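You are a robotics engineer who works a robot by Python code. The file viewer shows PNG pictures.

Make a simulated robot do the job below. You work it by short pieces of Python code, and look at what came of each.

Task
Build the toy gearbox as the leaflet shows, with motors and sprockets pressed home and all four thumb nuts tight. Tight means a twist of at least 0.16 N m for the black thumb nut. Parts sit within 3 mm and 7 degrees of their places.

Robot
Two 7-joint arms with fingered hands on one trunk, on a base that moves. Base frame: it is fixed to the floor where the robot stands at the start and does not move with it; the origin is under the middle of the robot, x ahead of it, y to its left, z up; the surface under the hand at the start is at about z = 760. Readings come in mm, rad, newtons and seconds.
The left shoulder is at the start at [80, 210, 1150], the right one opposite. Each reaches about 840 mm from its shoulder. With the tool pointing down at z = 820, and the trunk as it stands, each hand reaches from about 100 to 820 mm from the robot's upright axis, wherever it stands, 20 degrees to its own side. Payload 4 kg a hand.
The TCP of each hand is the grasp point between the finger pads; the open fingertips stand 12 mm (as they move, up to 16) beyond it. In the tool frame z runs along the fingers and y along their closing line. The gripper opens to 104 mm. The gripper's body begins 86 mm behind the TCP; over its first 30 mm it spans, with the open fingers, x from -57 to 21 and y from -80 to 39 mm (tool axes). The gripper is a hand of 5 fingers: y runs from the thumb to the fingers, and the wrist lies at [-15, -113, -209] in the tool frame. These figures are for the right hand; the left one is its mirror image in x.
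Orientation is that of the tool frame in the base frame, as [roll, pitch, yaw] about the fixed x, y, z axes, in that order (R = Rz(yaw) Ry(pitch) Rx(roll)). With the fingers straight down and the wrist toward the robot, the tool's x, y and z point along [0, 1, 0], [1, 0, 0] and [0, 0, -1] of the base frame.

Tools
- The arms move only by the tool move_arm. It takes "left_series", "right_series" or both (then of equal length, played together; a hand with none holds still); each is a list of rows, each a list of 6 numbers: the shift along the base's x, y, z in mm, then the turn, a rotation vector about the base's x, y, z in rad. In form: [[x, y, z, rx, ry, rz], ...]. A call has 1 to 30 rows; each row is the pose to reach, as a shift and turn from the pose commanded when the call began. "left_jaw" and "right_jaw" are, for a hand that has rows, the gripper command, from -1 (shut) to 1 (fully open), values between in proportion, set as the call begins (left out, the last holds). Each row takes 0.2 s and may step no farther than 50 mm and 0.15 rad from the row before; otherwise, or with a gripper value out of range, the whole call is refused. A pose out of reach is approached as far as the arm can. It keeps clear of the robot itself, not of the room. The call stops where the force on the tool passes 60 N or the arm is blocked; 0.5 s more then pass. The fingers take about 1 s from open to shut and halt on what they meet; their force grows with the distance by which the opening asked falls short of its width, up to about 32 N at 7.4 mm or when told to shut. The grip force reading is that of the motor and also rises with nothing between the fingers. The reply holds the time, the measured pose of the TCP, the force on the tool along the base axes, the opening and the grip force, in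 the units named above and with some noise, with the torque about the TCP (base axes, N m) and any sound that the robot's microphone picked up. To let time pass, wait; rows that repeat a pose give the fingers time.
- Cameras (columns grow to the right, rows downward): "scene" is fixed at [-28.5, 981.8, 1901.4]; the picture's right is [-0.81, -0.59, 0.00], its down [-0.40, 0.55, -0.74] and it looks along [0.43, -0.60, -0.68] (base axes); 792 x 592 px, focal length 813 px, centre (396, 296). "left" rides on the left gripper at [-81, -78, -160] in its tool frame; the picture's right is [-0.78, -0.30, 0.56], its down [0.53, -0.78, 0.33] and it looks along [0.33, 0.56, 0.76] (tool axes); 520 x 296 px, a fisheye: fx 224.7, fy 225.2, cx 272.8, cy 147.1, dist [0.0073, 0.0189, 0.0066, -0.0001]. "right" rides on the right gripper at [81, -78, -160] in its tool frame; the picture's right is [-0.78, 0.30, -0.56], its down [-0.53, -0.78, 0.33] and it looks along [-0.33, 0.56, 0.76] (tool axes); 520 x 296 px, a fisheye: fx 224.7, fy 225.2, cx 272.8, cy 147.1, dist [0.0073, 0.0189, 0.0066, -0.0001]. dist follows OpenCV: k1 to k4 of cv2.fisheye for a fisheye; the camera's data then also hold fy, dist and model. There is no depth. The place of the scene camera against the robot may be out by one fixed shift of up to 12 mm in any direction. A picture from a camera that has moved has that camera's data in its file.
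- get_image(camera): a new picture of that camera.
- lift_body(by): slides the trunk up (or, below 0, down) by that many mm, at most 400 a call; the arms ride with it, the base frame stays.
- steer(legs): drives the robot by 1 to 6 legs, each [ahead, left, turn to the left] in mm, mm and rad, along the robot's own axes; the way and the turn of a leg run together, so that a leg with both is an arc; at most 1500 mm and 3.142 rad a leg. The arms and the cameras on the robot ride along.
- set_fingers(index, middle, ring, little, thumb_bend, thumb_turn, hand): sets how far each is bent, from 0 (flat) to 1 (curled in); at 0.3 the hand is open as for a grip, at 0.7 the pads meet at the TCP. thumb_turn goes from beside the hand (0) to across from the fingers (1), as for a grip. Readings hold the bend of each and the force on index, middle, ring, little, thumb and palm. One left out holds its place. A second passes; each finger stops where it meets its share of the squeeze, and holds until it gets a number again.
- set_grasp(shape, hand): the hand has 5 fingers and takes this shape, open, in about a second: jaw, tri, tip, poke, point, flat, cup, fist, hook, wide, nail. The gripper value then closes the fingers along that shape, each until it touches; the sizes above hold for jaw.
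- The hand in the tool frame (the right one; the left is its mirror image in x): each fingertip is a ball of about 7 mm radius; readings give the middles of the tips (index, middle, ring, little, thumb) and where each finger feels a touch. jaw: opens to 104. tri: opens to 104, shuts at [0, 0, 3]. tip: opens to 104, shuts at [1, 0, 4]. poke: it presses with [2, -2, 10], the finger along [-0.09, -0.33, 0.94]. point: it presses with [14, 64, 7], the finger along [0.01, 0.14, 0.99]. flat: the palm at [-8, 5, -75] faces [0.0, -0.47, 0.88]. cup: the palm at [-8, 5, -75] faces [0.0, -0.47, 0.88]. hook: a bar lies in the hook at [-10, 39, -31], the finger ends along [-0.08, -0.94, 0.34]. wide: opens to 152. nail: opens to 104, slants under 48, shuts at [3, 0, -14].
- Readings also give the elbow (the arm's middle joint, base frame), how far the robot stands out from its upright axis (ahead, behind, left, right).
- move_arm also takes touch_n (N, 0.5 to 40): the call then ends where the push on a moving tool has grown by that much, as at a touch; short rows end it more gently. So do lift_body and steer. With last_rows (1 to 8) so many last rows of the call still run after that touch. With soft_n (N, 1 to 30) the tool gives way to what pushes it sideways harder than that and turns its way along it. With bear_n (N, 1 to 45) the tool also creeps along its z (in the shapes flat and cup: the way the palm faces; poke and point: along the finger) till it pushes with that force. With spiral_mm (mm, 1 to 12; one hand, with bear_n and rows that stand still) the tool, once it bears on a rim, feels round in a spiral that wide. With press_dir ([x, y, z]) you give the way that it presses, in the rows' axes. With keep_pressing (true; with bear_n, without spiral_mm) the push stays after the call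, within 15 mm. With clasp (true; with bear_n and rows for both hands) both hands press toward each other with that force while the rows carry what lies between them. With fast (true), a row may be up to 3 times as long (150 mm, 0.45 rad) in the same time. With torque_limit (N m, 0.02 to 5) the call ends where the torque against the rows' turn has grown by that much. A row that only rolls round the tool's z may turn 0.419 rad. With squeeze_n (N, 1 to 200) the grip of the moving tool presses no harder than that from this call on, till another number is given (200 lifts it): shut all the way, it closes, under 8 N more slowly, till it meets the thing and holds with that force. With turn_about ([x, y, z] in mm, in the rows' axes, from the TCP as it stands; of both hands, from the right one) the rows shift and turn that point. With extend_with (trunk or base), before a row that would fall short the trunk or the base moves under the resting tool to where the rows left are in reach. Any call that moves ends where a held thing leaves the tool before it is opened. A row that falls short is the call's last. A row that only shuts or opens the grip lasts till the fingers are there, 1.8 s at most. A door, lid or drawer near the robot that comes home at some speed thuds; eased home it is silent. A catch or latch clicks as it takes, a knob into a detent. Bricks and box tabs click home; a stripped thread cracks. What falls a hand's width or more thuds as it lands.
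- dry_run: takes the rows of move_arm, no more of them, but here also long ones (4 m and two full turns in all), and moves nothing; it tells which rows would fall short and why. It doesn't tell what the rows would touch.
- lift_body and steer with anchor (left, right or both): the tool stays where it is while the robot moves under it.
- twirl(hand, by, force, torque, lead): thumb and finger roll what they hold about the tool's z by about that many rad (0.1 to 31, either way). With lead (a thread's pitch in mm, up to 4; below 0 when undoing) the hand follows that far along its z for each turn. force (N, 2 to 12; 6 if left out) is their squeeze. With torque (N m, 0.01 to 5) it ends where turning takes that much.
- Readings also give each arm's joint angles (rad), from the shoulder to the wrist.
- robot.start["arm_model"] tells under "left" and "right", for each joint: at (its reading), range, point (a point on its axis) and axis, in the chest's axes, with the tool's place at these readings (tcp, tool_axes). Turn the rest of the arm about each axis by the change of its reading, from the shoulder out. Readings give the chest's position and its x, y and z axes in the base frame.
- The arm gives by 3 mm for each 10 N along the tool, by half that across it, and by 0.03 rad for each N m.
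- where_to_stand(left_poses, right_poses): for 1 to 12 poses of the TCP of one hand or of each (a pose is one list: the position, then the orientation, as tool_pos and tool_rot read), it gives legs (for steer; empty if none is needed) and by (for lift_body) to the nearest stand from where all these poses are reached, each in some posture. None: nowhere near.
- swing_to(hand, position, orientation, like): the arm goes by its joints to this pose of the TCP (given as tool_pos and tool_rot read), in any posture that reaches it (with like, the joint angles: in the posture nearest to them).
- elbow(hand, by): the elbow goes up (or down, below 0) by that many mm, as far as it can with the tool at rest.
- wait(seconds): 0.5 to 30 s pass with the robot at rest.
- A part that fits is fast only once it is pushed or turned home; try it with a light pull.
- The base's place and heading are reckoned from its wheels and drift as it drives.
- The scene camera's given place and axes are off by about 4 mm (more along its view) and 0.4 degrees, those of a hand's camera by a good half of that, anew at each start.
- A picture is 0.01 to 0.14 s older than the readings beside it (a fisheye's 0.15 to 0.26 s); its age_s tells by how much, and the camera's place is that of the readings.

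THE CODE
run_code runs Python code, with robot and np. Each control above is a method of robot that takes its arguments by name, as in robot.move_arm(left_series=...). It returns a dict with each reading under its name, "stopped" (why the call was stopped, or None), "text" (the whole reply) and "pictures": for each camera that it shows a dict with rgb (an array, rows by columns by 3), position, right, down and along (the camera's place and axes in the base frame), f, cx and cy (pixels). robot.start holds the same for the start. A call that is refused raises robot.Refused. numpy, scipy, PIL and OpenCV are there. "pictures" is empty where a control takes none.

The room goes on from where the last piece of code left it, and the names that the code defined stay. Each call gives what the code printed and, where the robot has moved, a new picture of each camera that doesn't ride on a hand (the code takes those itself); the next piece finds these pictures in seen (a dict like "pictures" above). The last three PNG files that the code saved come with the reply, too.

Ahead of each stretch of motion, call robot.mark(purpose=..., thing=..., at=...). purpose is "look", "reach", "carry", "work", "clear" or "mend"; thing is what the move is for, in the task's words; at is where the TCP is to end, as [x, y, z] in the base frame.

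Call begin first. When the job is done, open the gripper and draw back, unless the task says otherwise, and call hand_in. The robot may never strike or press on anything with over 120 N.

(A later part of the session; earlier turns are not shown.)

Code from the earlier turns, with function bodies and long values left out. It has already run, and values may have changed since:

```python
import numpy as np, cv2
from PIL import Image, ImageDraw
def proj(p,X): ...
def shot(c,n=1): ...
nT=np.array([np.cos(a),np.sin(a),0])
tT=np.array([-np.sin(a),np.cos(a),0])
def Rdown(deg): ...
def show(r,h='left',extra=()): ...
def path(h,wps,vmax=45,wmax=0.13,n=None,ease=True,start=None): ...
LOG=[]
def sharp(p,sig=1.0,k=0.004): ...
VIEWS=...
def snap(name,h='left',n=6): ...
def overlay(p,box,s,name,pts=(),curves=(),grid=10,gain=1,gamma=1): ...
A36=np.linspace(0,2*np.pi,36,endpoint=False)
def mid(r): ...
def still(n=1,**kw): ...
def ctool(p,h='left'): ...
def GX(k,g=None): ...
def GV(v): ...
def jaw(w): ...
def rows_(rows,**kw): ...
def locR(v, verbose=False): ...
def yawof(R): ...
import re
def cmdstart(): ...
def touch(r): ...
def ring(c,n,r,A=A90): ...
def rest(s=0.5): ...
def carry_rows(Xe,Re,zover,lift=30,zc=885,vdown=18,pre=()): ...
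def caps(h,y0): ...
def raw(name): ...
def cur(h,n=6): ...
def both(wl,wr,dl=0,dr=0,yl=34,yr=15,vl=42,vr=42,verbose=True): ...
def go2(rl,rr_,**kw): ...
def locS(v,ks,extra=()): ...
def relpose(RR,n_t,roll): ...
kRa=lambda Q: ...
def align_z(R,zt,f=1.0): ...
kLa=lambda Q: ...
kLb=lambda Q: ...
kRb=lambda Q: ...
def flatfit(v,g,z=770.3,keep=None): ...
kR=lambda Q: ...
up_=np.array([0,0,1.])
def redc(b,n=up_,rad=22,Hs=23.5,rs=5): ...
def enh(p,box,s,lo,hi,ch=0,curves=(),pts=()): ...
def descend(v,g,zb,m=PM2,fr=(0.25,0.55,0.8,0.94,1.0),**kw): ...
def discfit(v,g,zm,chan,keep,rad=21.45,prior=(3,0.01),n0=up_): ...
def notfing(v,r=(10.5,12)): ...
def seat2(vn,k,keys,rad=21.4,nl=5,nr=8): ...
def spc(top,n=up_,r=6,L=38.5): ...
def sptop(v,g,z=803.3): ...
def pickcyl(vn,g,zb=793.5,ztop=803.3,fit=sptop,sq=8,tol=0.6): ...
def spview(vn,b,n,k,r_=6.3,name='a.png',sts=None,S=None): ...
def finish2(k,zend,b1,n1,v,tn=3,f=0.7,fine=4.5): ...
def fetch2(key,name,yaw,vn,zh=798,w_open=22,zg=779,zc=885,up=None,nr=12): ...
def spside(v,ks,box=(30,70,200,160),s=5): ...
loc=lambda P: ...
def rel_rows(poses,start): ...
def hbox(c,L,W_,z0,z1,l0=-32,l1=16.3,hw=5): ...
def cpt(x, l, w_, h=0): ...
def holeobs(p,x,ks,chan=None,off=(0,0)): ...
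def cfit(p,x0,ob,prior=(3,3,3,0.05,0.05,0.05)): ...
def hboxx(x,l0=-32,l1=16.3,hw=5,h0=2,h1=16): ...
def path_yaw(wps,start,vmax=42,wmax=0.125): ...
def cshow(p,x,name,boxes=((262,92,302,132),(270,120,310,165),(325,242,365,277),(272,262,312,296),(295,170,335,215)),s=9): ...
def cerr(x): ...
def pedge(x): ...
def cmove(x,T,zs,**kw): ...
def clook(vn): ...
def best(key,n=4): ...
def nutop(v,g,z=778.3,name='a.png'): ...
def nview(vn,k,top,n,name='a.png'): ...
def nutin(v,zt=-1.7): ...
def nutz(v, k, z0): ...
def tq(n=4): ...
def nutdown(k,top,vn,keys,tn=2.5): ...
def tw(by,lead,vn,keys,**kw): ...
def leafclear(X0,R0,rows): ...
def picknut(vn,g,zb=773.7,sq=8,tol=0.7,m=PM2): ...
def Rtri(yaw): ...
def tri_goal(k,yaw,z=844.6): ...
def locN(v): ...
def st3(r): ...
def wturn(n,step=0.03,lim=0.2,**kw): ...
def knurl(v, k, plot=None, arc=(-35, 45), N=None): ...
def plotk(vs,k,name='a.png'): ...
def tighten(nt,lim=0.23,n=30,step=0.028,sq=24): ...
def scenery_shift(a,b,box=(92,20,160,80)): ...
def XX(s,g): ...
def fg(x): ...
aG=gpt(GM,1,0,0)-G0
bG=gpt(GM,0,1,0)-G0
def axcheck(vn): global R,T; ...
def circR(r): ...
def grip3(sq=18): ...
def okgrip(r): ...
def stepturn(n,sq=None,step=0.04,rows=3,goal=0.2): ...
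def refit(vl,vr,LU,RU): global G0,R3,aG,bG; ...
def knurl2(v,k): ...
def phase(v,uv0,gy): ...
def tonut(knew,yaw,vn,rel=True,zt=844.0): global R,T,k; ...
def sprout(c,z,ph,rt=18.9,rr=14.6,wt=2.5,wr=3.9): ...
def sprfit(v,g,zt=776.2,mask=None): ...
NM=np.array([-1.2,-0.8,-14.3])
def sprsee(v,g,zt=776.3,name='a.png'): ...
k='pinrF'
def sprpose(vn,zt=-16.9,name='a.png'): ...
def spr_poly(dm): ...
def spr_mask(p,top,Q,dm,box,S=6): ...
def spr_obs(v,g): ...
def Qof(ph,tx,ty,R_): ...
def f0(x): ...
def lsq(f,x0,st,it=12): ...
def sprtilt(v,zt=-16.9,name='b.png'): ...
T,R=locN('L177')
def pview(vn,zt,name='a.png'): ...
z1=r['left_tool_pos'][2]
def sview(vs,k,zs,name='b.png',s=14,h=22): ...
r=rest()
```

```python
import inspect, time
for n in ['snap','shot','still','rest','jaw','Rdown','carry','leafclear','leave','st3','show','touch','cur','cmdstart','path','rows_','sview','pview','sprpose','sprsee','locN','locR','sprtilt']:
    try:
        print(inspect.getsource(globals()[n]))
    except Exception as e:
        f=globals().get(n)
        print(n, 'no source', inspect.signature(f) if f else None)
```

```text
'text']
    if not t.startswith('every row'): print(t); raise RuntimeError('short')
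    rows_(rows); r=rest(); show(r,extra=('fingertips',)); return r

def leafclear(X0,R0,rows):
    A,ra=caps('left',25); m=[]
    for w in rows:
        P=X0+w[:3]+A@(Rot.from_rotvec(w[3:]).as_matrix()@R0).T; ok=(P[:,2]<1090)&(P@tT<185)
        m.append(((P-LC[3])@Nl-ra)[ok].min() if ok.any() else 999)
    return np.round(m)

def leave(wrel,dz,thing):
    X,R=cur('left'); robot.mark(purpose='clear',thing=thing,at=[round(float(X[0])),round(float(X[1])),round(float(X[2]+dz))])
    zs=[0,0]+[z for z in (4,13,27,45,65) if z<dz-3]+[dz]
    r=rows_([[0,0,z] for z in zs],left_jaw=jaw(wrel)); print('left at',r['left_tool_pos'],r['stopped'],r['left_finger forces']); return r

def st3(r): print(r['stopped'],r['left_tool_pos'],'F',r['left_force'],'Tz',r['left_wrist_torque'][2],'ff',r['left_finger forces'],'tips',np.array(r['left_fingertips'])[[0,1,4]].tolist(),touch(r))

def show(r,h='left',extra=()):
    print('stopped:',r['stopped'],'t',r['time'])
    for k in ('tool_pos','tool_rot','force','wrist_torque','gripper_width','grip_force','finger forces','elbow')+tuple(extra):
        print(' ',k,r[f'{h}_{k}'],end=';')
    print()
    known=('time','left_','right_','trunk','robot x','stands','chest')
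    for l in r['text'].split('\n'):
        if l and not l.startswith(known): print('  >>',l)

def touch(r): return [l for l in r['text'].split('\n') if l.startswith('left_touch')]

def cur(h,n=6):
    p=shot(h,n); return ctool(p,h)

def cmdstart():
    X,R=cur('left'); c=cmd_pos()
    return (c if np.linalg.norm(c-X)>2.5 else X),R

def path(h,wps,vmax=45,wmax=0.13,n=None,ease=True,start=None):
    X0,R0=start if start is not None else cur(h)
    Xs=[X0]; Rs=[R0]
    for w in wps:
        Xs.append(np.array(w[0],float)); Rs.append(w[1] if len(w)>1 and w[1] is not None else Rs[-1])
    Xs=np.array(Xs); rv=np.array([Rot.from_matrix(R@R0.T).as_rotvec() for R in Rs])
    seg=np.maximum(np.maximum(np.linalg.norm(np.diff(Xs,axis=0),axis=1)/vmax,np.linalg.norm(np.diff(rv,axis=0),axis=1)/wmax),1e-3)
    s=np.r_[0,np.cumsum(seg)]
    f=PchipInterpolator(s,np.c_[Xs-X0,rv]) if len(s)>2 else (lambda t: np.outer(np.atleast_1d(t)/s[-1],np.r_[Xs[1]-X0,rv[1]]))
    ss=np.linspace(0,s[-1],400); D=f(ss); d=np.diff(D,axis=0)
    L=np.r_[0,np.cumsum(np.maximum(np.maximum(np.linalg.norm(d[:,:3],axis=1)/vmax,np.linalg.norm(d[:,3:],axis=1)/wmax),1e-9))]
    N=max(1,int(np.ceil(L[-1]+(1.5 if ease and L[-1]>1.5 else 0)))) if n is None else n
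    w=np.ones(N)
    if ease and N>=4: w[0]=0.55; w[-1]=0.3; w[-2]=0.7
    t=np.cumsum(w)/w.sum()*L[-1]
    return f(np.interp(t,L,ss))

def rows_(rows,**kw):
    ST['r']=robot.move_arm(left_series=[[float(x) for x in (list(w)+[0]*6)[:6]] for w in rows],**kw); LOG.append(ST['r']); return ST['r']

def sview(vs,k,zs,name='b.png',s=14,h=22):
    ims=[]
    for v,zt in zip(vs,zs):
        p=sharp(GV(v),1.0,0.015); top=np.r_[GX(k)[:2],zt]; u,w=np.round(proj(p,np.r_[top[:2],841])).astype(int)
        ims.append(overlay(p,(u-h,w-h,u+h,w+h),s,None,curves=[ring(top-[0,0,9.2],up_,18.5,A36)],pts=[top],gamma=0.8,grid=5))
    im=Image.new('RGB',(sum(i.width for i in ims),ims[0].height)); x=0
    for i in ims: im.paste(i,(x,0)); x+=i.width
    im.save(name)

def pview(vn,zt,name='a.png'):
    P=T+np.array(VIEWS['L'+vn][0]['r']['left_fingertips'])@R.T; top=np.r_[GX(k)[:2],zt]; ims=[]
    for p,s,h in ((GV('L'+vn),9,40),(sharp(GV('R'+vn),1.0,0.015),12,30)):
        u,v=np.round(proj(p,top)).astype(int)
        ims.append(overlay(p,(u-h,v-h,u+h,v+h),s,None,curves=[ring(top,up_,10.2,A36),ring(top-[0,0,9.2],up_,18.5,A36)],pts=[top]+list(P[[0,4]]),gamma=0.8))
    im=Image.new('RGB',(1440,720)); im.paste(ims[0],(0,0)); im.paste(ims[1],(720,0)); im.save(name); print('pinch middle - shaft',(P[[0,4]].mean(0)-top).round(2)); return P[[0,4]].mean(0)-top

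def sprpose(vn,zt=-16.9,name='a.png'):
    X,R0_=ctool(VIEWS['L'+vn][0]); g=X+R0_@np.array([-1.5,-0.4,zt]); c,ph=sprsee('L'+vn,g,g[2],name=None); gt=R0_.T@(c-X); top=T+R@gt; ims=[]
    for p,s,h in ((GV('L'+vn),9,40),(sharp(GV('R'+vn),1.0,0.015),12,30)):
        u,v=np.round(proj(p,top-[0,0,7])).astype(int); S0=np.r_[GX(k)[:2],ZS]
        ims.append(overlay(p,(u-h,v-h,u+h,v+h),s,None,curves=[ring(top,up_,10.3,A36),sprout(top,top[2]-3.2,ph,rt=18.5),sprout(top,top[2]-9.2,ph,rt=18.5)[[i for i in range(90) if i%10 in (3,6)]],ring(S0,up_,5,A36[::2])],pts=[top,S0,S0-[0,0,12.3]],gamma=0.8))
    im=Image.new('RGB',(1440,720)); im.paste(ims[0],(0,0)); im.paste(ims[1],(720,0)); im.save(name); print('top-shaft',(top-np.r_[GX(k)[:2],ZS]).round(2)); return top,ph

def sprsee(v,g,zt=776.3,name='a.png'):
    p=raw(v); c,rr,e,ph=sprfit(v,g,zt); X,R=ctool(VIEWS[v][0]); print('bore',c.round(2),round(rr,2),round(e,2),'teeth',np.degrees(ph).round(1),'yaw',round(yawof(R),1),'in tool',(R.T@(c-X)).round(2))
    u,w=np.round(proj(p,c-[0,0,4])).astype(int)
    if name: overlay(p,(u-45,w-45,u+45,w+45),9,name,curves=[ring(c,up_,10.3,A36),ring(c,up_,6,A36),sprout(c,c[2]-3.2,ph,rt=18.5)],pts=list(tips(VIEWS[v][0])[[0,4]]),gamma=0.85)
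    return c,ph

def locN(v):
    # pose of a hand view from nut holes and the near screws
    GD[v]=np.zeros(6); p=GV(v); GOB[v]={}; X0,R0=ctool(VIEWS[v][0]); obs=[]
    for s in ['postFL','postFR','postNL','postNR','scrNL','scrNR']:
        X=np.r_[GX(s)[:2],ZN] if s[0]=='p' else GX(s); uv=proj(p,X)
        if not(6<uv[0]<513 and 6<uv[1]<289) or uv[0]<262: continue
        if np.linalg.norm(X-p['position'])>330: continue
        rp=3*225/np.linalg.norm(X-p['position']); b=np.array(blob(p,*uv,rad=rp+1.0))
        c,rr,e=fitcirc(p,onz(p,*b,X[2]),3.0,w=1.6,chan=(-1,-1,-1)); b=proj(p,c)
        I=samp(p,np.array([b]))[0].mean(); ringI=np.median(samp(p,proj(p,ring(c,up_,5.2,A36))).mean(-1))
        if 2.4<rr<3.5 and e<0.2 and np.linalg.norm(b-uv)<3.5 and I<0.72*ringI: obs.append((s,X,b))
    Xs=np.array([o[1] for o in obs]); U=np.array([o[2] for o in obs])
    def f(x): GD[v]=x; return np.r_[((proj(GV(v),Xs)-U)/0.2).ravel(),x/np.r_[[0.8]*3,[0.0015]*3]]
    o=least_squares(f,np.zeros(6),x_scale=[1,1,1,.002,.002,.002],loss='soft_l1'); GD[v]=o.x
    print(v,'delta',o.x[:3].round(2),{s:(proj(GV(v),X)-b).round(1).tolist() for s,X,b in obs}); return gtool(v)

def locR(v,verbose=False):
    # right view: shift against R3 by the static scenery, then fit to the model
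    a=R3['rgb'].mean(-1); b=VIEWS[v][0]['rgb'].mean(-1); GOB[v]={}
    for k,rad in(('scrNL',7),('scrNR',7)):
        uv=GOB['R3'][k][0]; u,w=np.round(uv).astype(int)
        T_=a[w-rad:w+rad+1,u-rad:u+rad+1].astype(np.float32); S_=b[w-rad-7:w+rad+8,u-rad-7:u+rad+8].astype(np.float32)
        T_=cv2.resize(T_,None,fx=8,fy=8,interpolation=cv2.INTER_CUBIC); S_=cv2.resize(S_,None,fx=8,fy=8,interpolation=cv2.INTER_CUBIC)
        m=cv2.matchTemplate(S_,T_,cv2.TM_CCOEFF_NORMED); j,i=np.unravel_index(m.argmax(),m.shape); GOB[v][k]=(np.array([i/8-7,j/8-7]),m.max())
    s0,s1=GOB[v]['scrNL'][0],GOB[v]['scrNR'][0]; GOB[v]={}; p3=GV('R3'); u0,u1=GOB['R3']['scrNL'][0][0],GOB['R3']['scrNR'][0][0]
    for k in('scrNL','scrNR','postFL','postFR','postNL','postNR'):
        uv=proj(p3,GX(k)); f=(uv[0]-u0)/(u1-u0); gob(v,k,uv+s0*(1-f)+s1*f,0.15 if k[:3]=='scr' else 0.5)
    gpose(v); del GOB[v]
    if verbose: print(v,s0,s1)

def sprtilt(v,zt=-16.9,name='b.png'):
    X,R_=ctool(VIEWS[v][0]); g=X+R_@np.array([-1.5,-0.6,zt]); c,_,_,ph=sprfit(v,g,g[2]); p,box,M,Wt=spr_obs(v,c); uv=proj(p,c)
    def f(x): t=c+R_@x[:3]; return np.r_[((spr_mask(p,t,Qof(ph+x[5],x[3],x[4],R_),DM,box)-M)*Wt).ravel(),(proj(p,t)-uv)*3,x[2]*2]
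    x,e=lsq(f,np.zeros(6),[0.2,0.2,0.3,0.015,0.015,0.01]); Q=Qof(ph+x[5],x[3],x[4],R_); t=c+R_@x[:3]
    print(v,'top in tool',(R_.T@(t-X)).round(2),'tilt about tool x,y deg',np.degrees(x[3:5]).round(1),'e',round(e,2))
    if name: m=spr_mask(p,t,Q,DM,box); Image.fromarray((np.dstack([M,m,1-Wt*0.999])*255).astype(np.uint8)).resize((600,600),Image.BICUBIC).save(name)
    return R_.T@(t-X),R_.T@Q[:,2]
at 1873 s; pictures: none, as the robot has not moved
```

```python
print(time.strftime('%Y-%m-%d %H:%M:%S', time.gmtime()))
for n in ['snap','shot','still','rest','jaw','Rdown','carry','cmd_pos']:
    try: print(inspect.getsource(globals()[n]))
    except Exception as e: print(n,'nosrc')
snap('L179'); snap('R179','right'); locR('R179')
st3(VIEWS['L179'][0]['r'])
sview(['R177','R179'],k,[845.2,845.2])
Image.fromarray(VIEWS['L179'][0]['rgb']).resize((1040,592),Image.BICUBIC).save('a.png')
```

```text
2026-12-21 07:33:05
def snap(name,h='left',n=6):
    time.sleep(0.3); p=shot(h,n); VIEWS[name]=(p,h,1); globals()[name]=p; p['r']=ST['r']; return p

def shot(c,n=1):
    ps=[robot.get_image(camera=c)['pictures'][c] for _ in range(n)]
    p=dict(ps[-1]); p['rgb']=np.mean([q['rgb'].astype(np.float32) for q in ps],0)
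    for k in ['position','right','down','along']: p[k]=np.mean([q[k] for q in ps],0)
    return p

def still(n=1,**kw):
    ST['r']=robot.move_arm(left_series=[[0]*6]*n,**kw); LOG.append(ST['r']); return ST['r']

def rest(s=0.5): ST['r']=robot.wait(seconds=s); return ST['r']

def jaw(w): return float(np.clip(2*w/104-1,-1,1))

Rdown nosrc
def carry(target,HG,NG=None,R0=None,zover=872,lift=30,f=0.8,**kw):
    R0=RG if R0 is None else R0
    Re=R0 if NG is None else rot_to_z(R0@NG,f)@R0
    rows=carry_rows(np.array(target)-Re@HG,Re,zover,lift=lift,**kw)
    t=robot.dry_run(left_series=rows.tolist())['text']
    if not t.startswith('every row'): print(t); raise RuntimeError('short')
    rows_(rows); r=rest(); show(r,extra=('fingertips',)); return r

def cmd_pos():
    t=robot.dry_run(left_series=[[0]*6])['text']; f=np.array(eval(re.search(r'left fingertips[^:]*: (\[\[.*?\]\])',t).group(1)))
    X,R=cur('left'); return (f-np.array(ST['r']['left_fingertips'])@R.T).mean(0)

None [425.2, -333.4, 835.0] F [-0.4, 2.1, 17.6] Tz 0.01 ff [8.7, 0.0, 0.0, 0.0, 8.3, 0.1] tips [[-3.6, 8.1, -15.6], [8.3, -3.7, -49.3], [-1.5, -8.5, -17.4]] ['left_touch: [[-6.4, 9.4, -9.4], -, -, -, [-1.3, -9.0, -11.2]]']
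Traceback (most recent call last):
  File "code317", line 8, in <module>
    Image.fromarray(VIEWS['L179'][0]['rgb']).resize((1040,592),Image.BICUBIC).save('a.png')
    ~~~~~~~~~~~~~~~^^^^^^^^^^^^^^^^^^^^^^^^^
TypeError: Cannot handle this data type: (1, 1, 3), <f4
at 1878 s; pictures: b.png
```

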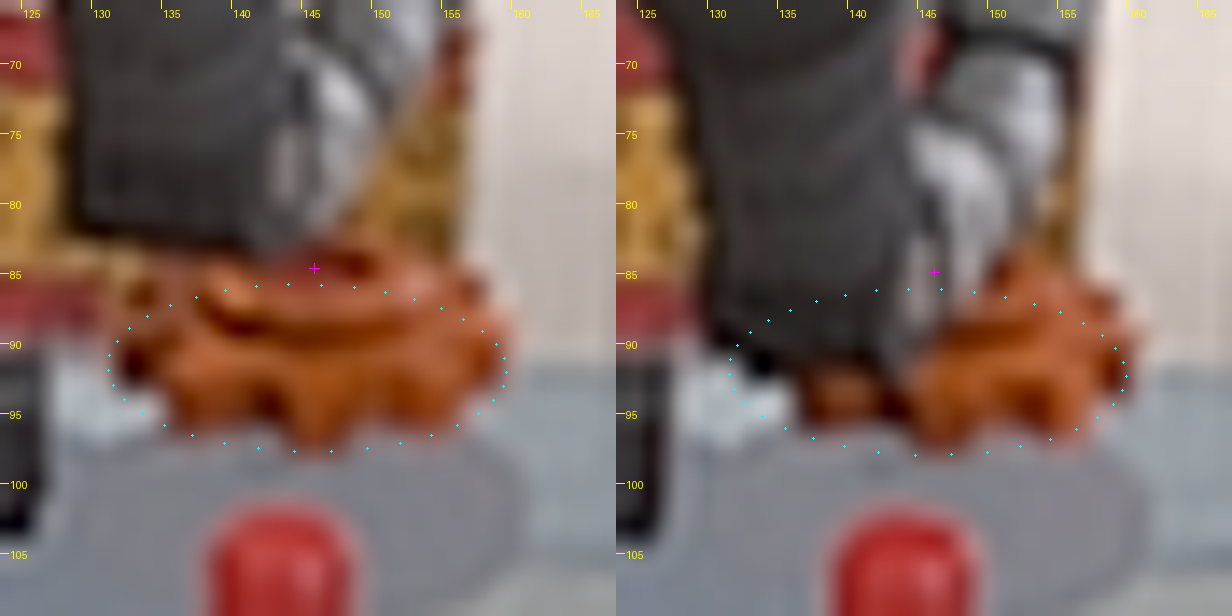

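```python
T,R=locN('L179')
pview('179',845.2)
p=sharp(GV('R179'),1.0,0.015)
overlay(p,(100,40,200,130),10,'c.png',gamma=0.8)
print(LOG[-1]['text'])
```

```text
L179 delta [-0.76  0.56  0.19] {'scrNR': [-0.0, 0.0]}
pinch middle - shaft [ 0.68 -1.6   7.38]
time: 1866.9
left_tool_pos: [426.1, -335.6, 835.6]
left_tool_rot: [3.127, 0.006, 1.05]
left_force: [-1.2, 2.1, 17.0]
left_mean force: [-0.75, 1.57, 13.99]
left_wrist_torque: [-0.09, 0.01, 0.03]
left_gripper_width: 8.5
left_grip_force: 3.8
left_shape: nail
left_bend: [0.76, 1.0, 1.0, 1.0, 1.0, 1.0]
left_finger forces: [8.5, 0.0, 0.0, 0.1, 8.7, 0.1]
left_fingertips: [[-4.3, 8.2, -17.1], [8.2, -2.7, -57.4], [25.6, -6.9, -63.9], [35.8, -5.6, -69.9], [-2.8, -9.2, -19.3]]
left_touch: [[-7.0, 8.7, -9.4], -, -, -, [-0.7, -9.2, -11.5]]
left_joint angles: [-0.932, 1.145, 0.576, 0.574, -1.054, -1.237, 0.988]
left_elbow: [283.0, 34.0, 1005.9]
right_tool_pos: [234.4, -378.6, 828.3]
right_tool_rot: [2.669, -0.372, 0.774]
right_force: [0.1, 0.5, -0.1]
right_mean force: [0.02, 0.09, 0.08]
right_wrist_torque: [0.0, 0.01, 0.02]
right_gripper_width: 96.8
right_grip_force: 0.1
right_shape: tip
right_bend: [0.31, 0.93, 0.95, 0.96, 0.34, 0.97]
right_finger forces: [0.0, 0.0, 0.1, 0.1, 0.0, 0.0]
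right_fingertips: [[0.5, 56.8, 3.6], [-8.6, -4.4, -49.0], [-24.4, -7.4, -55.4], [-36.2, -7.7, -62.8], [-0.3, -59.6, 1.8]]
right_joint angles: [0.295, 0.08, 0.431, 1.789, 0.883, -1.14, -0.578]
right_elbow: [44.8, -1.3, 843.5]
left joints allow a turn about the tool's z of: [1.745, -0.349]
trunk travel left (down, up): [-519.0, 321.0]
robot x, y, heading: [132.1, 202.9, -0.802]
stands out: [647.0, 270.0, 299.0, 448.0]
chest position: [129.1, 202.5, 1143.8]
chest axes: [[0.6957, -0.7183, 0.0002], [0.7183, 0.6957, 0.0008], [-0.0007, -0.0004, 1.0]]
at 1878 s; pictures: a.png, c.png
```

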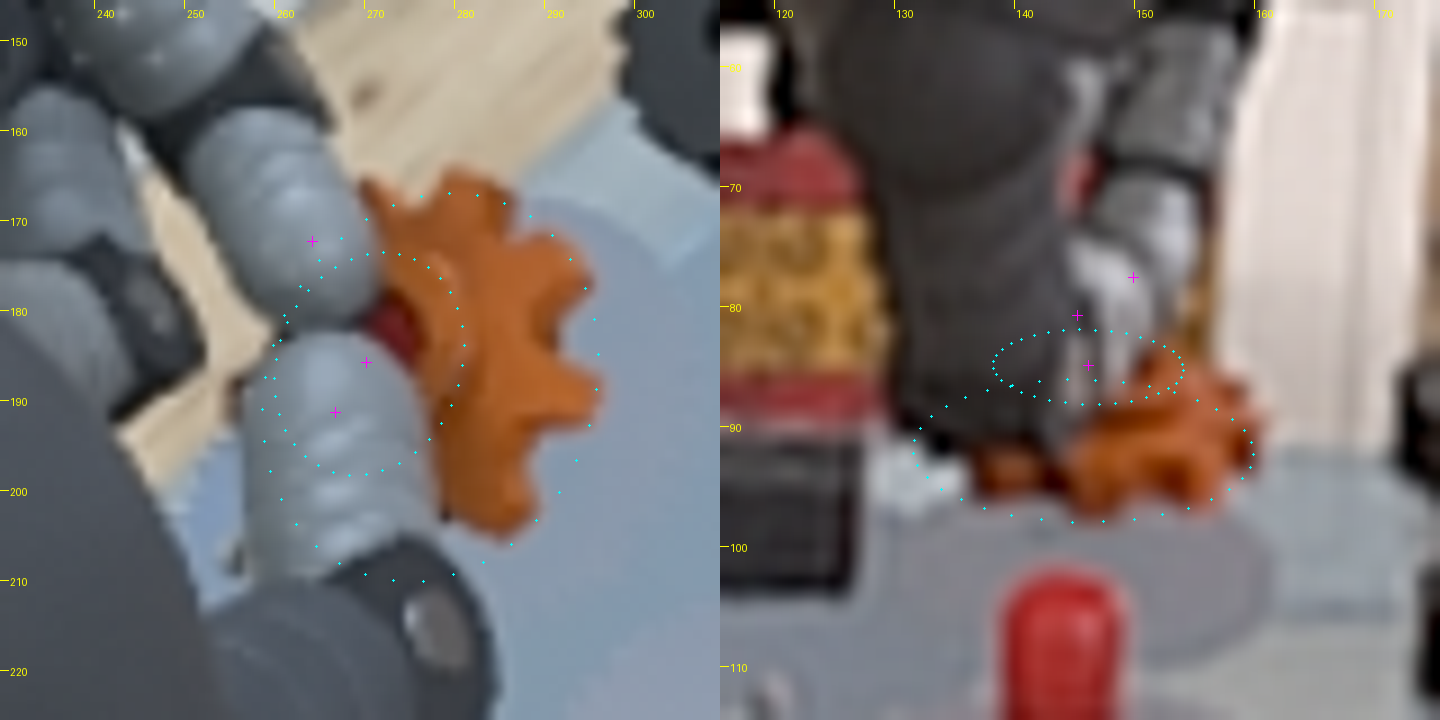

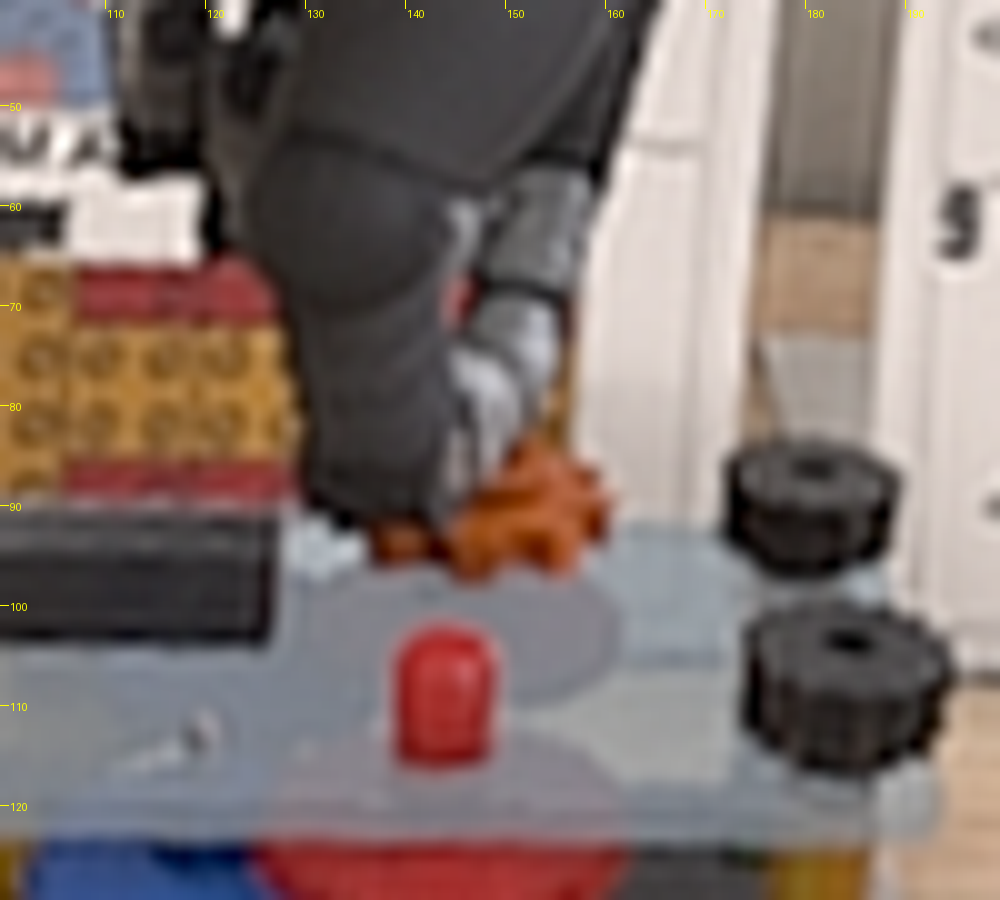

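```python
robot.mark(purpose='work',thing='sprocket',at=[425,-334,832])
r=still(7,bear_n=27,squeeze_n=30); show(r,extra=('fingertips',)); print(touch(r))
snap('L180'); snap('R180','right'); locR('R180'); T,R=locN('L180')
pview('180',845.2); sview(['R177','R180'],k,[845.2,845.2])
```

```text
stopped: None t 1880.3
  tool_pos [427.3, -333.9, 834.7];  tool_rot [3.118, 0.011, 1.051];  force [-1.7, 3.1, 27.0];  wrist_torque [-0.09, 0.07, 0.08];  gripper_width 9.0;  grip_force 4.4;  finger forces [11.7, 0.1, 0.0, 0.1, 15.5, 0.0];  elbow [284.6, 32.5, 1004.5];  fingertips [[-4.4, 8.2, -17.1], [8.6, -4.2, -53.3], [24.9, -5.9, -62.1], [35.8, -5.8, -66.5], [-1.8, -8.7, -18.7]];
  >> left joints allow a turn about the tool's z of: [1.745, -0.175]
['left_touch: [[-8.2, 9.3, -10.4], -, -, -, [0.2, -8.8, -11.1]]']
L180 delta [ 0.81  0.21 -0.53] {'scrNR': [0.0, 0.0]}
pinch middle - shaft [ 0.63 -2.    7.78]
at 1884 s; pictures: scene, a.png, b.png
```

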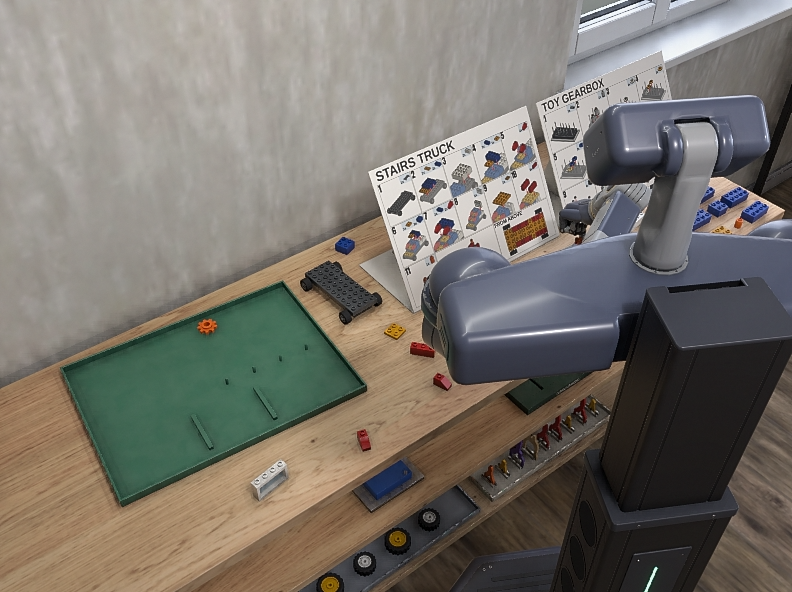

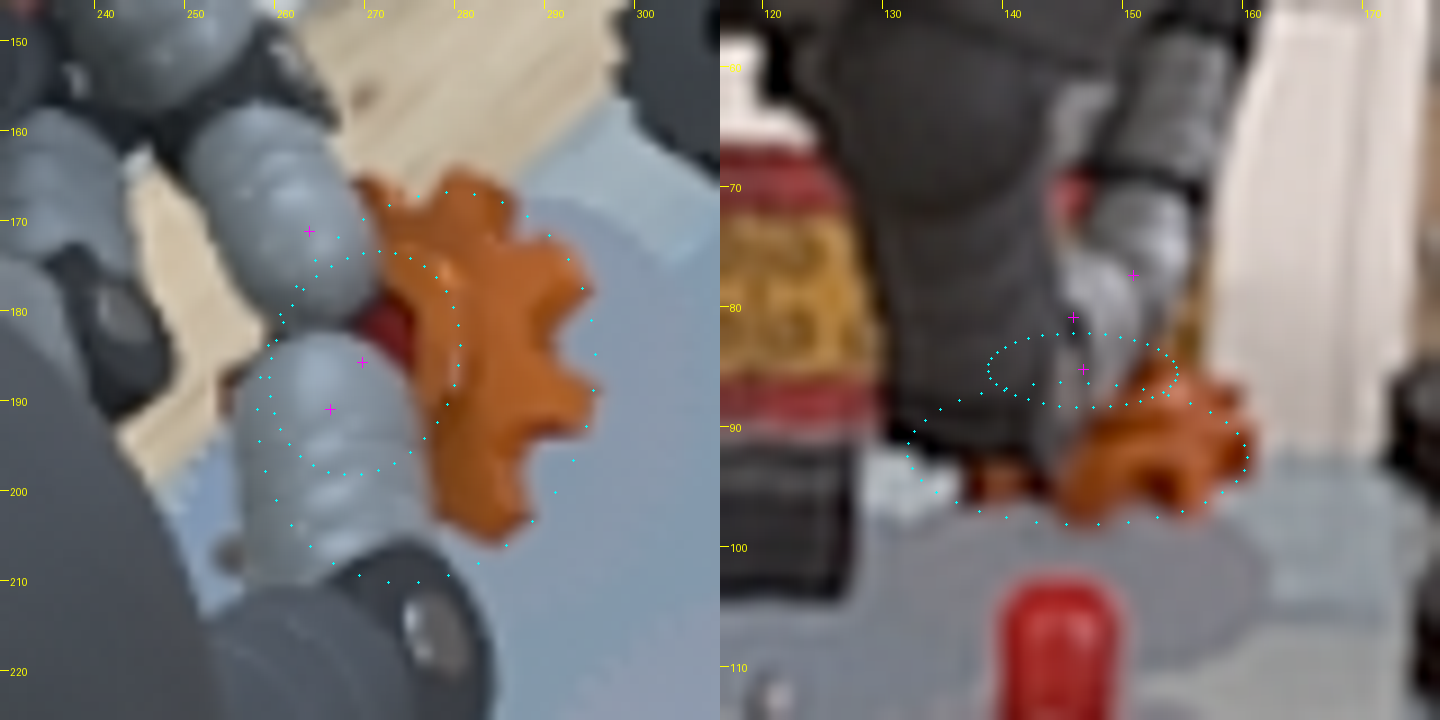

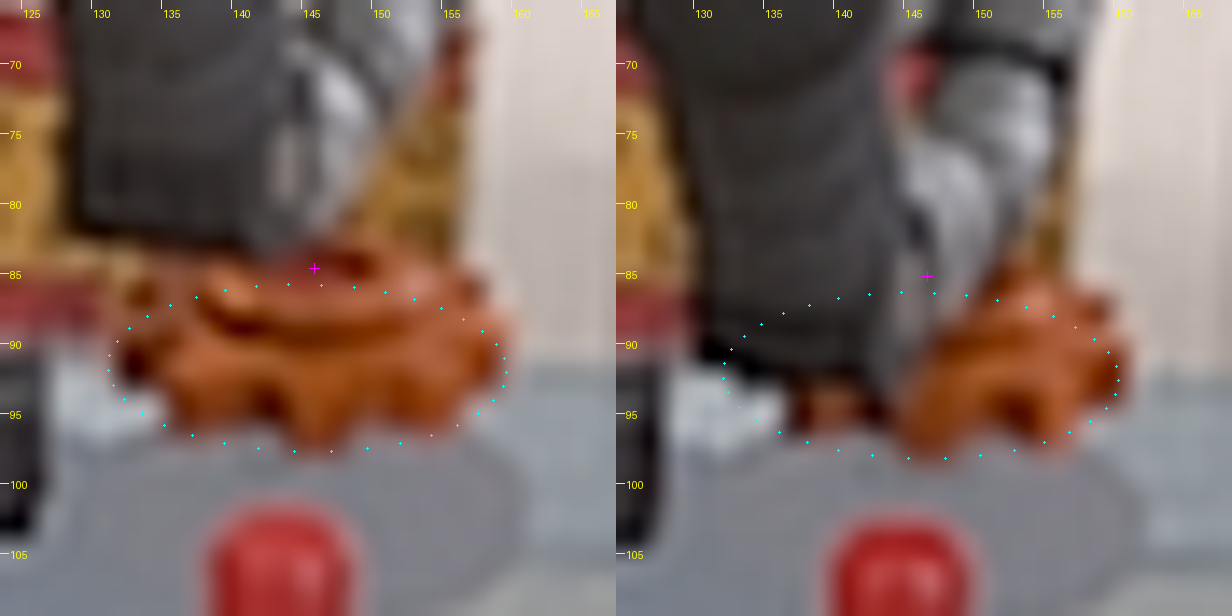

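```python
known=('time','left_','right_','trunk','robot x','stands','chest','left joints','right joints')
for i in list(range(6,11))+list(range(16,21)):
    r=LOG[i]; print(i,r['time'],(r['stopped'] or '')[:50],r['left_tool_pos'],r['left_force'],r.get('left_mean force'),r['left_gripper_width'],r['left_finger forces'],[l[:60] for l in r['text'].split('\n') if l and not l.startswith(known)])
for i in (253,254): print(LOG[i]['text'][:900]); print('--')
print([v for v in VIEWS if re.match(r'[LR]17\d',v)])
sview(['R175','R176','R177'],k,[845.2]*3,s=11)
```

```text
6 22.4  [465.3, -246.2, 816.2] [0.3, 0.4, -0.8] None 17.5 [18.2, 0.1, 0.0, 0.0, 18.2, 0.1] []
7 24.3 stopped in row 7 (left hand): the force on the too [466.1, -248.5, 805.3] [1.1, 0.0, 1.0] None 17.4 [18.3, 0.0, 0.1, 0.0, 18.2, 0.1] ['stopped in row 7 (left hand): the force on the tool changed ']
8 26.2  [465.1, -246.1, 830.3] [0.3, 0.1, 0.0] None 30.8 [0.1, 0.0, 0.0, 0.1, 0.0, 0.0] []
9 29.5 stopped in row 8 (left hand): the force on the too [465.8, -247.6, 819.4] [0.1, -0.2, 1.4] None 0.1 [0.1, 0.0, 0.0, 0.0, 0.0, 0.0] ['heard: snap', 'stopped in row 8 (left hand): the force on the tool changed ']
10 30.6  [466.4, -248.4, 817.3] [1.1, 3.7, 21.7] [-0.07, 1.39, 13.97] 0.1 [32.2, 0.0, 0.0, 0.0, 0.0, 0.0] []
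16 47.2  [415.8, -234.2, 825.5] [-0.3, 0.5, -0.5] None 19.7 [19.0, 0.1, 0.1, 0.1, 18.8, 0.0] []
17 50.0 stopped in row 11 (left hand): the force on the to [415.4, -233.4, 803.9] [0.7, 0.3, 1.6] None 19.9 [18.3, 0.1, 3.8, 0.1, 18.3, 0.0] ['stopped in row 11 (left hand): the force on the tool changed']
18 51.9  [414.1, -233.6, 829.5] [0.6, -0.1, -0.2] None 31.0 [0.0, 0.1, 0.0, 0.1, 0.0, 0.0] []
19 55.2 stopped in row 8 (left hand): the force on the too [415.6, -235.4, 818.9] [0.7, 0.4, 1.6] None 0.0 [0.0, 0.1, 0.0, 0.0, 0.0, 0.0] ['heard: snap', 'stopped in row 8 (left hand): the force on the tool changed ']
20 56.5  [416.6, -237.2, 816.5] [0.3, 0.8, 16.8] [-0.06, 1.25, 13.58] 0.0 [0.0, 0.0, 0.1, 0.1, 0.0, 0.0] []
time: 1845.8
left_tool_pos: [425.1, -336.2, 830.1]
left_tool_rot: [3.14, 0.001, 1.051]
left_force: [0.6, 1.0, 0.3]
left_wrist_torque: [0.02, 0.0, 0.0]
left_gripper_width: 28.0
left_grip_force: 5.5
left_shape: nail
left_bend: [0.71, 0.99, 1.0, 1.0, 0.5, 1.0]
left_finger forces: [5.7, 0.0, 0.0, 0.0, 5.4, 0.0]
left_fingertips: [[-2.6, 20.8, -13.4], [9.4, -2.6, -56.6], [24.9, -5.2, -64.1], [36.3, -5.8, -68.6], [-1.6, -23.1, -14.9]]
left_touch: [[-1.8, 17.2, -12.8], -, -, -, [-1.1, -18.0, -13.7]]
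left_joint angles: [-0.929, 1.145, 0.56, 0.571, -1.033, -1.25, 0.986]
left_elbow: [280.6, 32.4, 1000.9]
right_tool_pos: [236.6, -379.8, 828.4]
right_tool_rot: [2.671, -0.371, 0.774]
right_force: [-0.9, -0.1, 0.7]
right_wrist_torque: [0.0, -0.01, -0.03]
right_gripper_width: 96.8
right_grip_force: 0.1
right_shape: tip
right_bend: [0.31, 0.93, 0.95, 0.96, 0.34, 0.97]
right_finger forces: [0.1, 0.0, 0.0,
--
time: 1852.8
left_tool_pos: [425.9, -334.0, 847.2]
left_tool_rot: [3.135, -0.004, 1.05]
left_force: [-0.1, 0.4, 0.0]
left_wrist_torque: [-0.03, -0.01, 0.0]
left_gripper_width: 40.3
left_grip_force: 0.0
left_shape: nail
left_bend: [0.65, 0.93, 0.96, 0.97, 0.43, 1.0]
left_finger forces: [0.1, 0.0, 0.0, 0.0, 0.1, 0.1]
left_fingertips: [[-1.6, 27.1, -14.6], [8.6, -3.4, -47.1], [24.5, -8.0, -55.3], [35.9, -8.4, -62.8], [-0.8, -27.6, -14.9]]
left_joint angles: [-0.942, 1.159, 0.586, 0.604, -1.056, -1.276, 0.951]
left_elbow: [278.2, 29.0, 1010.1]
right_tool_pos: [236.5, -379.8, 828.4]
right_tool_rot: [2.671, -0.371, 0.774]
right_force: [0.0, -0.3, 0.3]
right_wrist_torque: [-0.01, 0.04, -0.03]
right_gripper_width: 96.8
right_grip_force: 0.1
right_shape: tip
right_bend: [0.31, 0.93, 0.95, 0.96, 0.34, 0.97]
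right_finger forces: [0.0, 0.1, 0.0, 0.0, 0.0, 0.1]
right_fingertips: [[0.5, 56.8, 3.6], [-
--
['L170', 'L171', 'L172', 'L173', 'L174', 'L175', 'R175', 'L176', 'R176', 'L177', 'R177', 'R178', 'L179', 'R179']
at 1884 s; pictures: b.png
```

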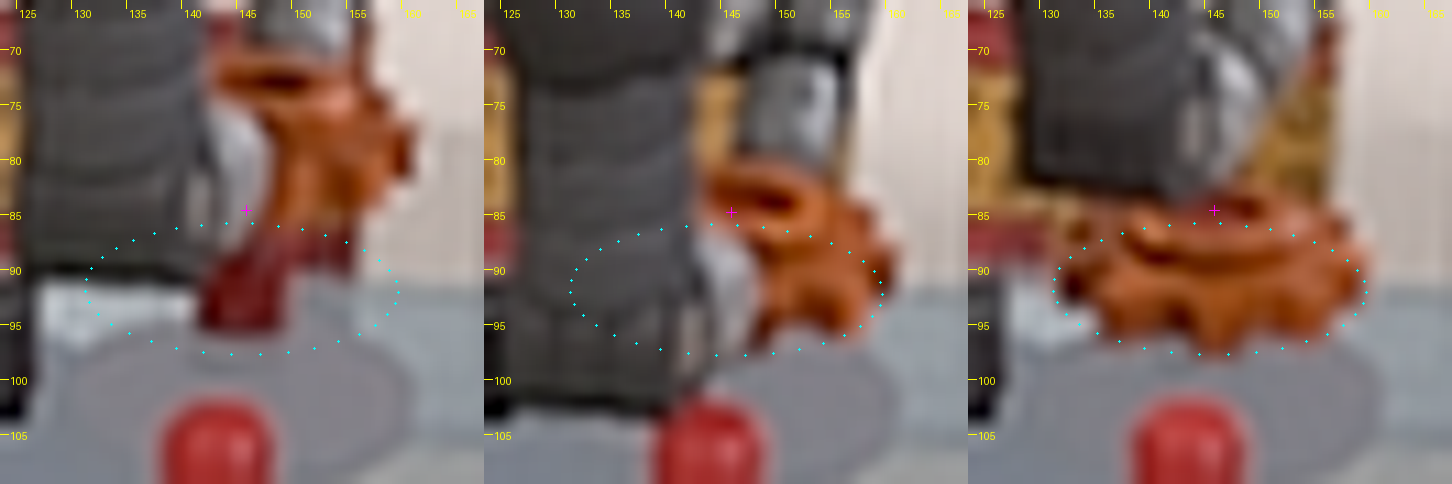

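```python
import types
fs=[n for n,v in globals().items() if isinstance(v,types.FunctionType) and v.__module__ in (None,'__main__',path.__module__)]
print(fs)
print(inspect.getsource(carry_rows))
for i in (245,246,247,248,249,250,251,252): 
    r=LOG[i]; print(i,r['time'],r['left_tool_pos'],r['left_tool_rot'],r['left_joint angles'],r['left_elbow'])
print(Rdown(0).round(2),Rdown(54.5).round(2))
```

```text
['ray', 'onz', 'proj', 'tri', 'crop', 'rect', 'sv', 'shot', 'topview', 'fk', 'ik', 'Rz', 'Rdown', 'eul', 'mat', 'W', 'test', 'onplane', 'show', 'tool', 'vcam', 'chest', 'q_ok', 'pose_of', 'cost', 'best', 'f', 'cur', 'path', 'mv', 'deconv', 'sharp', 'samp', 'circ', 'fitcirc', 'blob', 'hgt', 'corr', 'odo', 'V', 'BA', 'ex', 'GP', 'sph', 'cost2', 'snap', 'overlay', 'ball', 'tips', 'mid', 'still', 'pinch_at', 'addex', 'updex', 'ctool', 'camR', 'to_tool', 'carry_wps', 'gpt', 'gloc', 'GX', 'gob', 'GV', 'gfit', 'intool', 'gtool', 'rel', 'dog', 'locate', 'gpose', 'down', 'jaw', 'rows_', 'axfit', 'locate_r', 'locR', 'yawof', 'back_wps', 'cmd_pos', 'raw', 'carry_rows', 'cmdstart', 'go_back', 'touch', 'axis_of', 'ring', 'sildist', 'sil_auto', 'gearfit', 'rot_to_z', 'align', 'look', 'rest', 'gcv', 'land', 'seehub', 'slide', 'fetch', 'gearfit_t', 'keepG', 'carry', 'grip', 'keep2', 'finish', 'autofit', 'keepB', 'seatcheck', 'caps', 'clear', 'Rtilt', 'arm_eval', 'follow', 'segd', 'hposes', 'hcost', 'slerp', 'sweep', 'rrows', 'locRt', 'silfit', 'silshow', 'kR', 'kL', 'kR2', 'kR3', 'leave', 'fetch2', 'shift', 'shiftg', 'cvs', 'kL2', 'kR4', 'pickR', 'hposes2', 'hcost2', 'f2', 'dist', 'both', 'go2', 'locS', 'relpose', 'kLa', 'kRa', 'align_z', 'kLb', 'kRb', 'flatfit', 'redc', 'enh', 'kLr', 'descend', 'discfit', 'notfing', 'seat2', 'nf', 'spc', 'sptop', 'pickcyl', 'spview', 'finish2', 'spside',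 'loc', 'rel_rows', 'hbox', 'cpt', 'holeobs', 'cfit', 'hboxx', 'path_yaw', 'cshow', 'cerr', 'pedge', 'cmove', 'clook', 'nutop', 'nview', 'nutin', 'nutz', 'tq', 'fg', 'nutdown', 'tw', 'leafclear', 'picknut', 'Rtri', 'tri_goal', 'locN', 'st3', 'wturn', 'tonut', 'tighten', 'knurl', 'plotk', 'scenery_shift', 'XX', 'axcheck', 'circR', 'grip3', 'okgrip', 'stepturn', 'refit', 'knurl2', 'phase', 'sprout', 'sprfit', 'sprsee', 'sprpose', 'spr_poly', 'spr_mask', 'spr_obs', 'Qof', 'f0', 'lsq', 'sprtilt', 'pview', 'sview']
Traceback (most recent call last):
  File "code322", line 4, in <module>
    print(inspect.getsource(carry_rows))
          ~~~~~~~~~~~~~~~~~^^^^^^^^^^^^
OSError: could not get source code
at 1884 s; pictures: none, as the robot has not moved
```

```python
for i in (245,246,247,248,249,250,251,252): 
    r=LOG[i]; print(i,r['time'],r['left_tool_pos'],r['left_tool_rot'],r['left_joint angles'],r['left_elbow'])
print(Rdown(0).round(2),Rdown(54.5).round(2))
```

```text
245 1782.6 [368.9, -340.1, 886.5] [3.138, 0.003, -0.136] [-0.888, 1.103, 0.581, 0.892, -0.241, -1.29, -0.475] [296.4, 36.9, 991.0]
246 1785.8 [369.2, -340.1, 886.5] [3.138, 0.004, -0.134] [-0.887, 1.103, 0.581, 0.89, -0.241, -1.29, -0.475] [296.4, 36.9, 991.0]
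247 1802.1 [834.4, 292.7, 774.2] [-3.138, 0.0, 1.205] [0.265, 0.738, 1.103, 1.417, -0.141, -1.37, -0.948] [495.2, 177.2, 914.8]
248 1810.0 [838.0, 293.7, 758.1] [-3.138, 0.0, 1.205] [0.276, 0.721, 1.107, 1.372, -0.122, -1.323, -0.956] [491.5, 181.9, 910.7]
249 1815.2 [836.0, 294.5, 757.9] [-3.138, 0.0, 1.205] [0.274, 0.717, 1.108, 1.377, -0.119, -1.323, -0.956] [488.9, 183.8, 911.5]
250 1817.3 [835.6, 294.9, 757.4] [-3.14, 0.0, 1.205] [0.274, 0.714, 1.11, 1.375, -0.115, -1.321, -0.958] [489.7, 183.6, 908.8]
251 1820.6 [834.7, 295.6, 763.7] [-3.136, 0.0, 1.205] [0.274, 0.723, 1.101, 1.393, -0.124, -1.344, -0.953] [495.2, 180.3, 910.7]
252 1835.4 [424.3, -334.2, 843.7] [3.138, 0.003, 1.051] [-0.939, 1.154, 0.565, 0.611, -1.031, -1.278, 0.955] [282.1, 31.8, 1004.1]
[[ 0.  1.  0.]
 [ 1.  0.  0.]
 [ 0.  0. -1.]] [[-0.81  0.58  0.  ]
 [ 0.58  0.81  0.  ]
 [ 0.    0.   -1.  ]]
at 1884 s; pictures: none, as the robot has not moved
```

```python
print(nT,tT)
B0=np.array([937.2,263.3,775.5]); print('B n,t',B0@nT,B0@tT)
ps=shot('scene',6); print(proj(ps,B0))
u,v=np.round(proj(ps,B0)).astype(int)
RB=Rdown(54.5); XB=np.r_[B0[:2],775]-np.r_[(RB@NM)[:2],0]
P=XB+np.array([[-1.6,30,-14.6+16],[-0.8,-30,-14.9+16]])@RB.T
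overlay(ps,(u-40,v-35,u+40,v+35),12,'a.png',curves=[ring(B0-[0,0,5],up_,18.5,A36)],pts=[B0]+[np.r_[q[:2],765] for q in P],gamma=0.9)
for vv in ['L171','L172','L173','L174']:
    p=raw(vv); print(vv,proj(p,B0).round(1),ctool(VIEWS[vv][0])[0].round())
A,ra=caps('left',25); Pn=(XB-[0,0,17]+A@RB.T); print('max n',(Pn@nT+ra).max())
X0,R0=cmdstart(); print(X0,cur('left')[0],yawof(R0))
R0=Rdown(-30)
w=[(np.r_[X0[:2],852],R0),(np.r_[(X0+6*bG)[:2],868],R0),(np.r_[(X0+80*bG+15*aG)[:2],884],Rdown(-28)),(np.array([606,35,886.]),Rdown(-15)),(np.array([820,195,850.]),Rdown(32)),(np.r_[XB[:2]-[9,6],803],RB),(XB,RB)]
rows=path('left',w,start=(X0,R0),vmax=46); print(len(rows)); print((X0+rows[:,:3]).round()); print(leafclear(X0,R0,rows))
print(robot.dry_run(left_series=rows.tolist())['text'])
```

```text
[ 0.959 -0.284  0.   ] [0.284 0.959 0.   ]
B n,t 823.8246152579277 518.6364172473116
[212.463 322.777]
L171 [230.7 101.8] [838. 293. 758.]
L172 [229.4 100.2] [836. 293. 757.]
L173 [234.7 101.5] [836. 295. 764.]
L174 [234.6 101.5] [836. 295. 764.]
max n 898.1431360666606
[ 425.705 -333.321  816.704] [ 426.57  -335.034  835.027] -29.858755789233797
23
[[ 426. -333.  841.]
 [ 434. -315.  875.]
 [ 457. -279.  883.]
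 [ 478. -240.  884.]
 [ 496. -200.  885.]
 [ 513. -159.  885.]
 [ 529. -118.  886.]
 [ 545.  -77.  886.]
 [ 563.  -36.  886.]
 [ 584.    3.  886.]
 [ 609.   39.  886.]
 [ 639.   71.  884.]
 [ 672.   98.  880.]
 [ 703.  120.  875.]
 [ 733.  140.  870.]
 [ 762.  159.  864.]
 [ 793.  178.  857.]
 [ 825.  198.  849.]
 [ 855.  217.  841.]
 [ 886.  234.  831.]
 [ 919.  253.  812.]
 [ 934.  263.  788.]
 [ 937.  265.  775.]]
[ 99. 113. 107. 101.  96.  93.  90.  87.  82.  75. 214. 190. 999. 999. 999. 999. 999. 999. 999. 999. 999. 999. 999.]
every row is in reach
left fingertips at the last pose, as now bent (base frame): [[944.0, 268.0, 792.0], [928.0, 267.0, 829.0], [912.0, 275.0, 835.0], [902.0, 281.0, 841.0], [933.0, 257.0, 793.0]]
at 1894 s; pictures: scene, a.png
```

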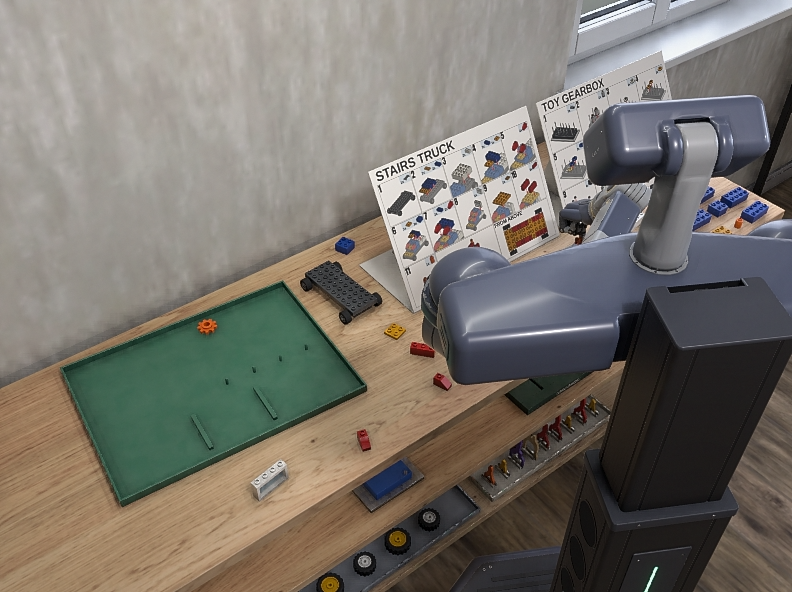

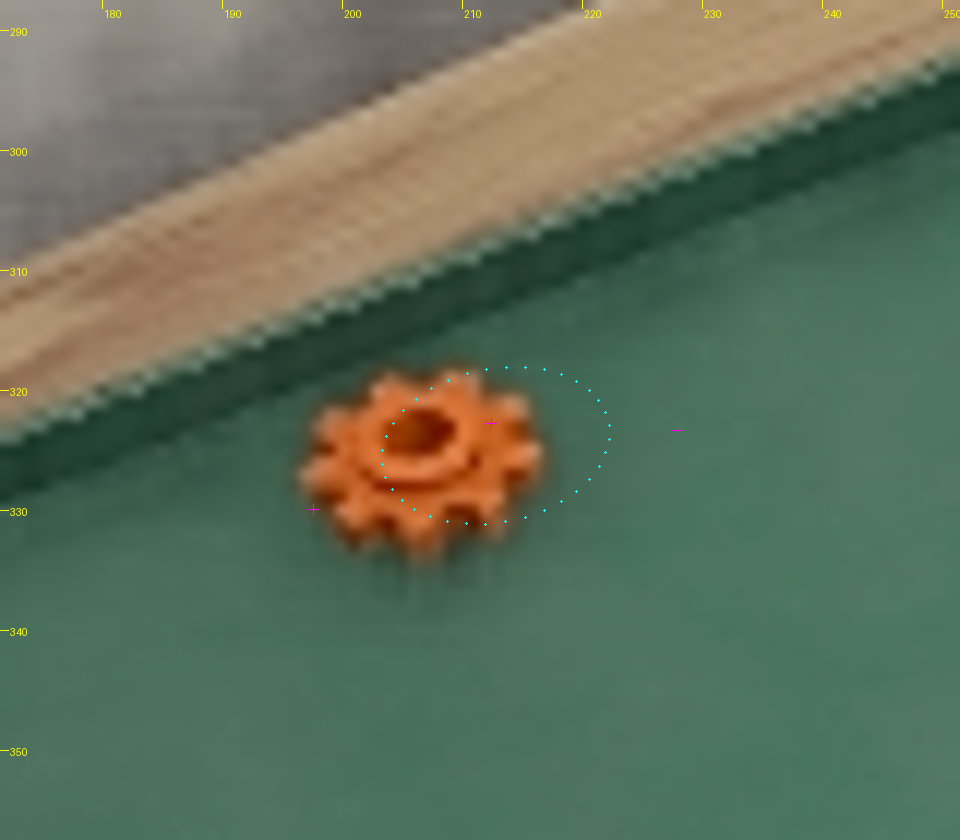

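```python
robot.mark(purpose='clear',thing='sprocket',at=[426,-333,858])
r=rows_([[0,0,9],[0,0,21],[0,0,33],[0,0,41]],squeeze_n=5); r=rest(); show(r,extra=('fingertips',)); show(LOG[-1])
snap('L181'); snap('R181','right',10); locR('R181'); T,R=locN('L181')
pview('181',845.2); sview(['R177','R181'],k,[845.2,845.2])
p=raw('L173'); u,v=np.round(proj(p,B0)).astype(int)
overlay(p,(u-45,v-40,u+45,v+40),9,'c.png',curves=[ring(B0,up_,10.2,A36),sprout(B0,B0[2]-3.2,np.radians(14.5),rt=18.5)],pts=[np.r_[q[:2],765] for q in P],gamma=0.9)
```

```text
stopped: None t 1896.0
  tool_pos [424.7, -331.4, 848.5];  tool_rot [3.14, 0.002, 1.049];  force [-0.1, -0.1, -0.3];  wrist_torque [-0.02, 0.0, -0.02];  gripper_width 9.9;  grip_force 0.1;  finger forces [0.0, 0.0, 0.0, 0.1, 0.0, 0.1];  elbow [281.0, 31.4, 1006.7];  fingertips [[-4.7, 12.5, -13.5], [7.8, -4.1, -46.4], [24.5, -6.6, -55.3], [35.6, -7.5, -61.5], [-1.8, -12.0, -15.2]];
stopped: stopped in row 4 (left hand): the held thing left the tool; the commanded pose is now the measured one t 1895.3
  tool_pos [425.0, -331.3, 848.2];  tool_rot [3.14, 0.002, 1.049];  force [0.1, 0.3, -0.1];  wrist_torque [0.02, -0.01, -0.02];  gripper_width 9.5;  grip_force 0.1;  finger forces [0.0, 0.0, 0.0, 0.0, 0.0, 0.1];  elbow [281.0, 31.4, 1006.7];
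  >> left joints allow a turn about the tool's z of: [1.92, -0.349]
  >> stopped in row 4 (left hand): the held thing left the tool; the commanded pose is now the measured one
L181 delta [ 0.47  1.1  -0.63] {'scrNR': [0.0, 0.0]}
pinch middle - shaft [ 1.01  0.61 17.06]
at 1901 s; pictures: scene, a.png, b.png, c.png
```

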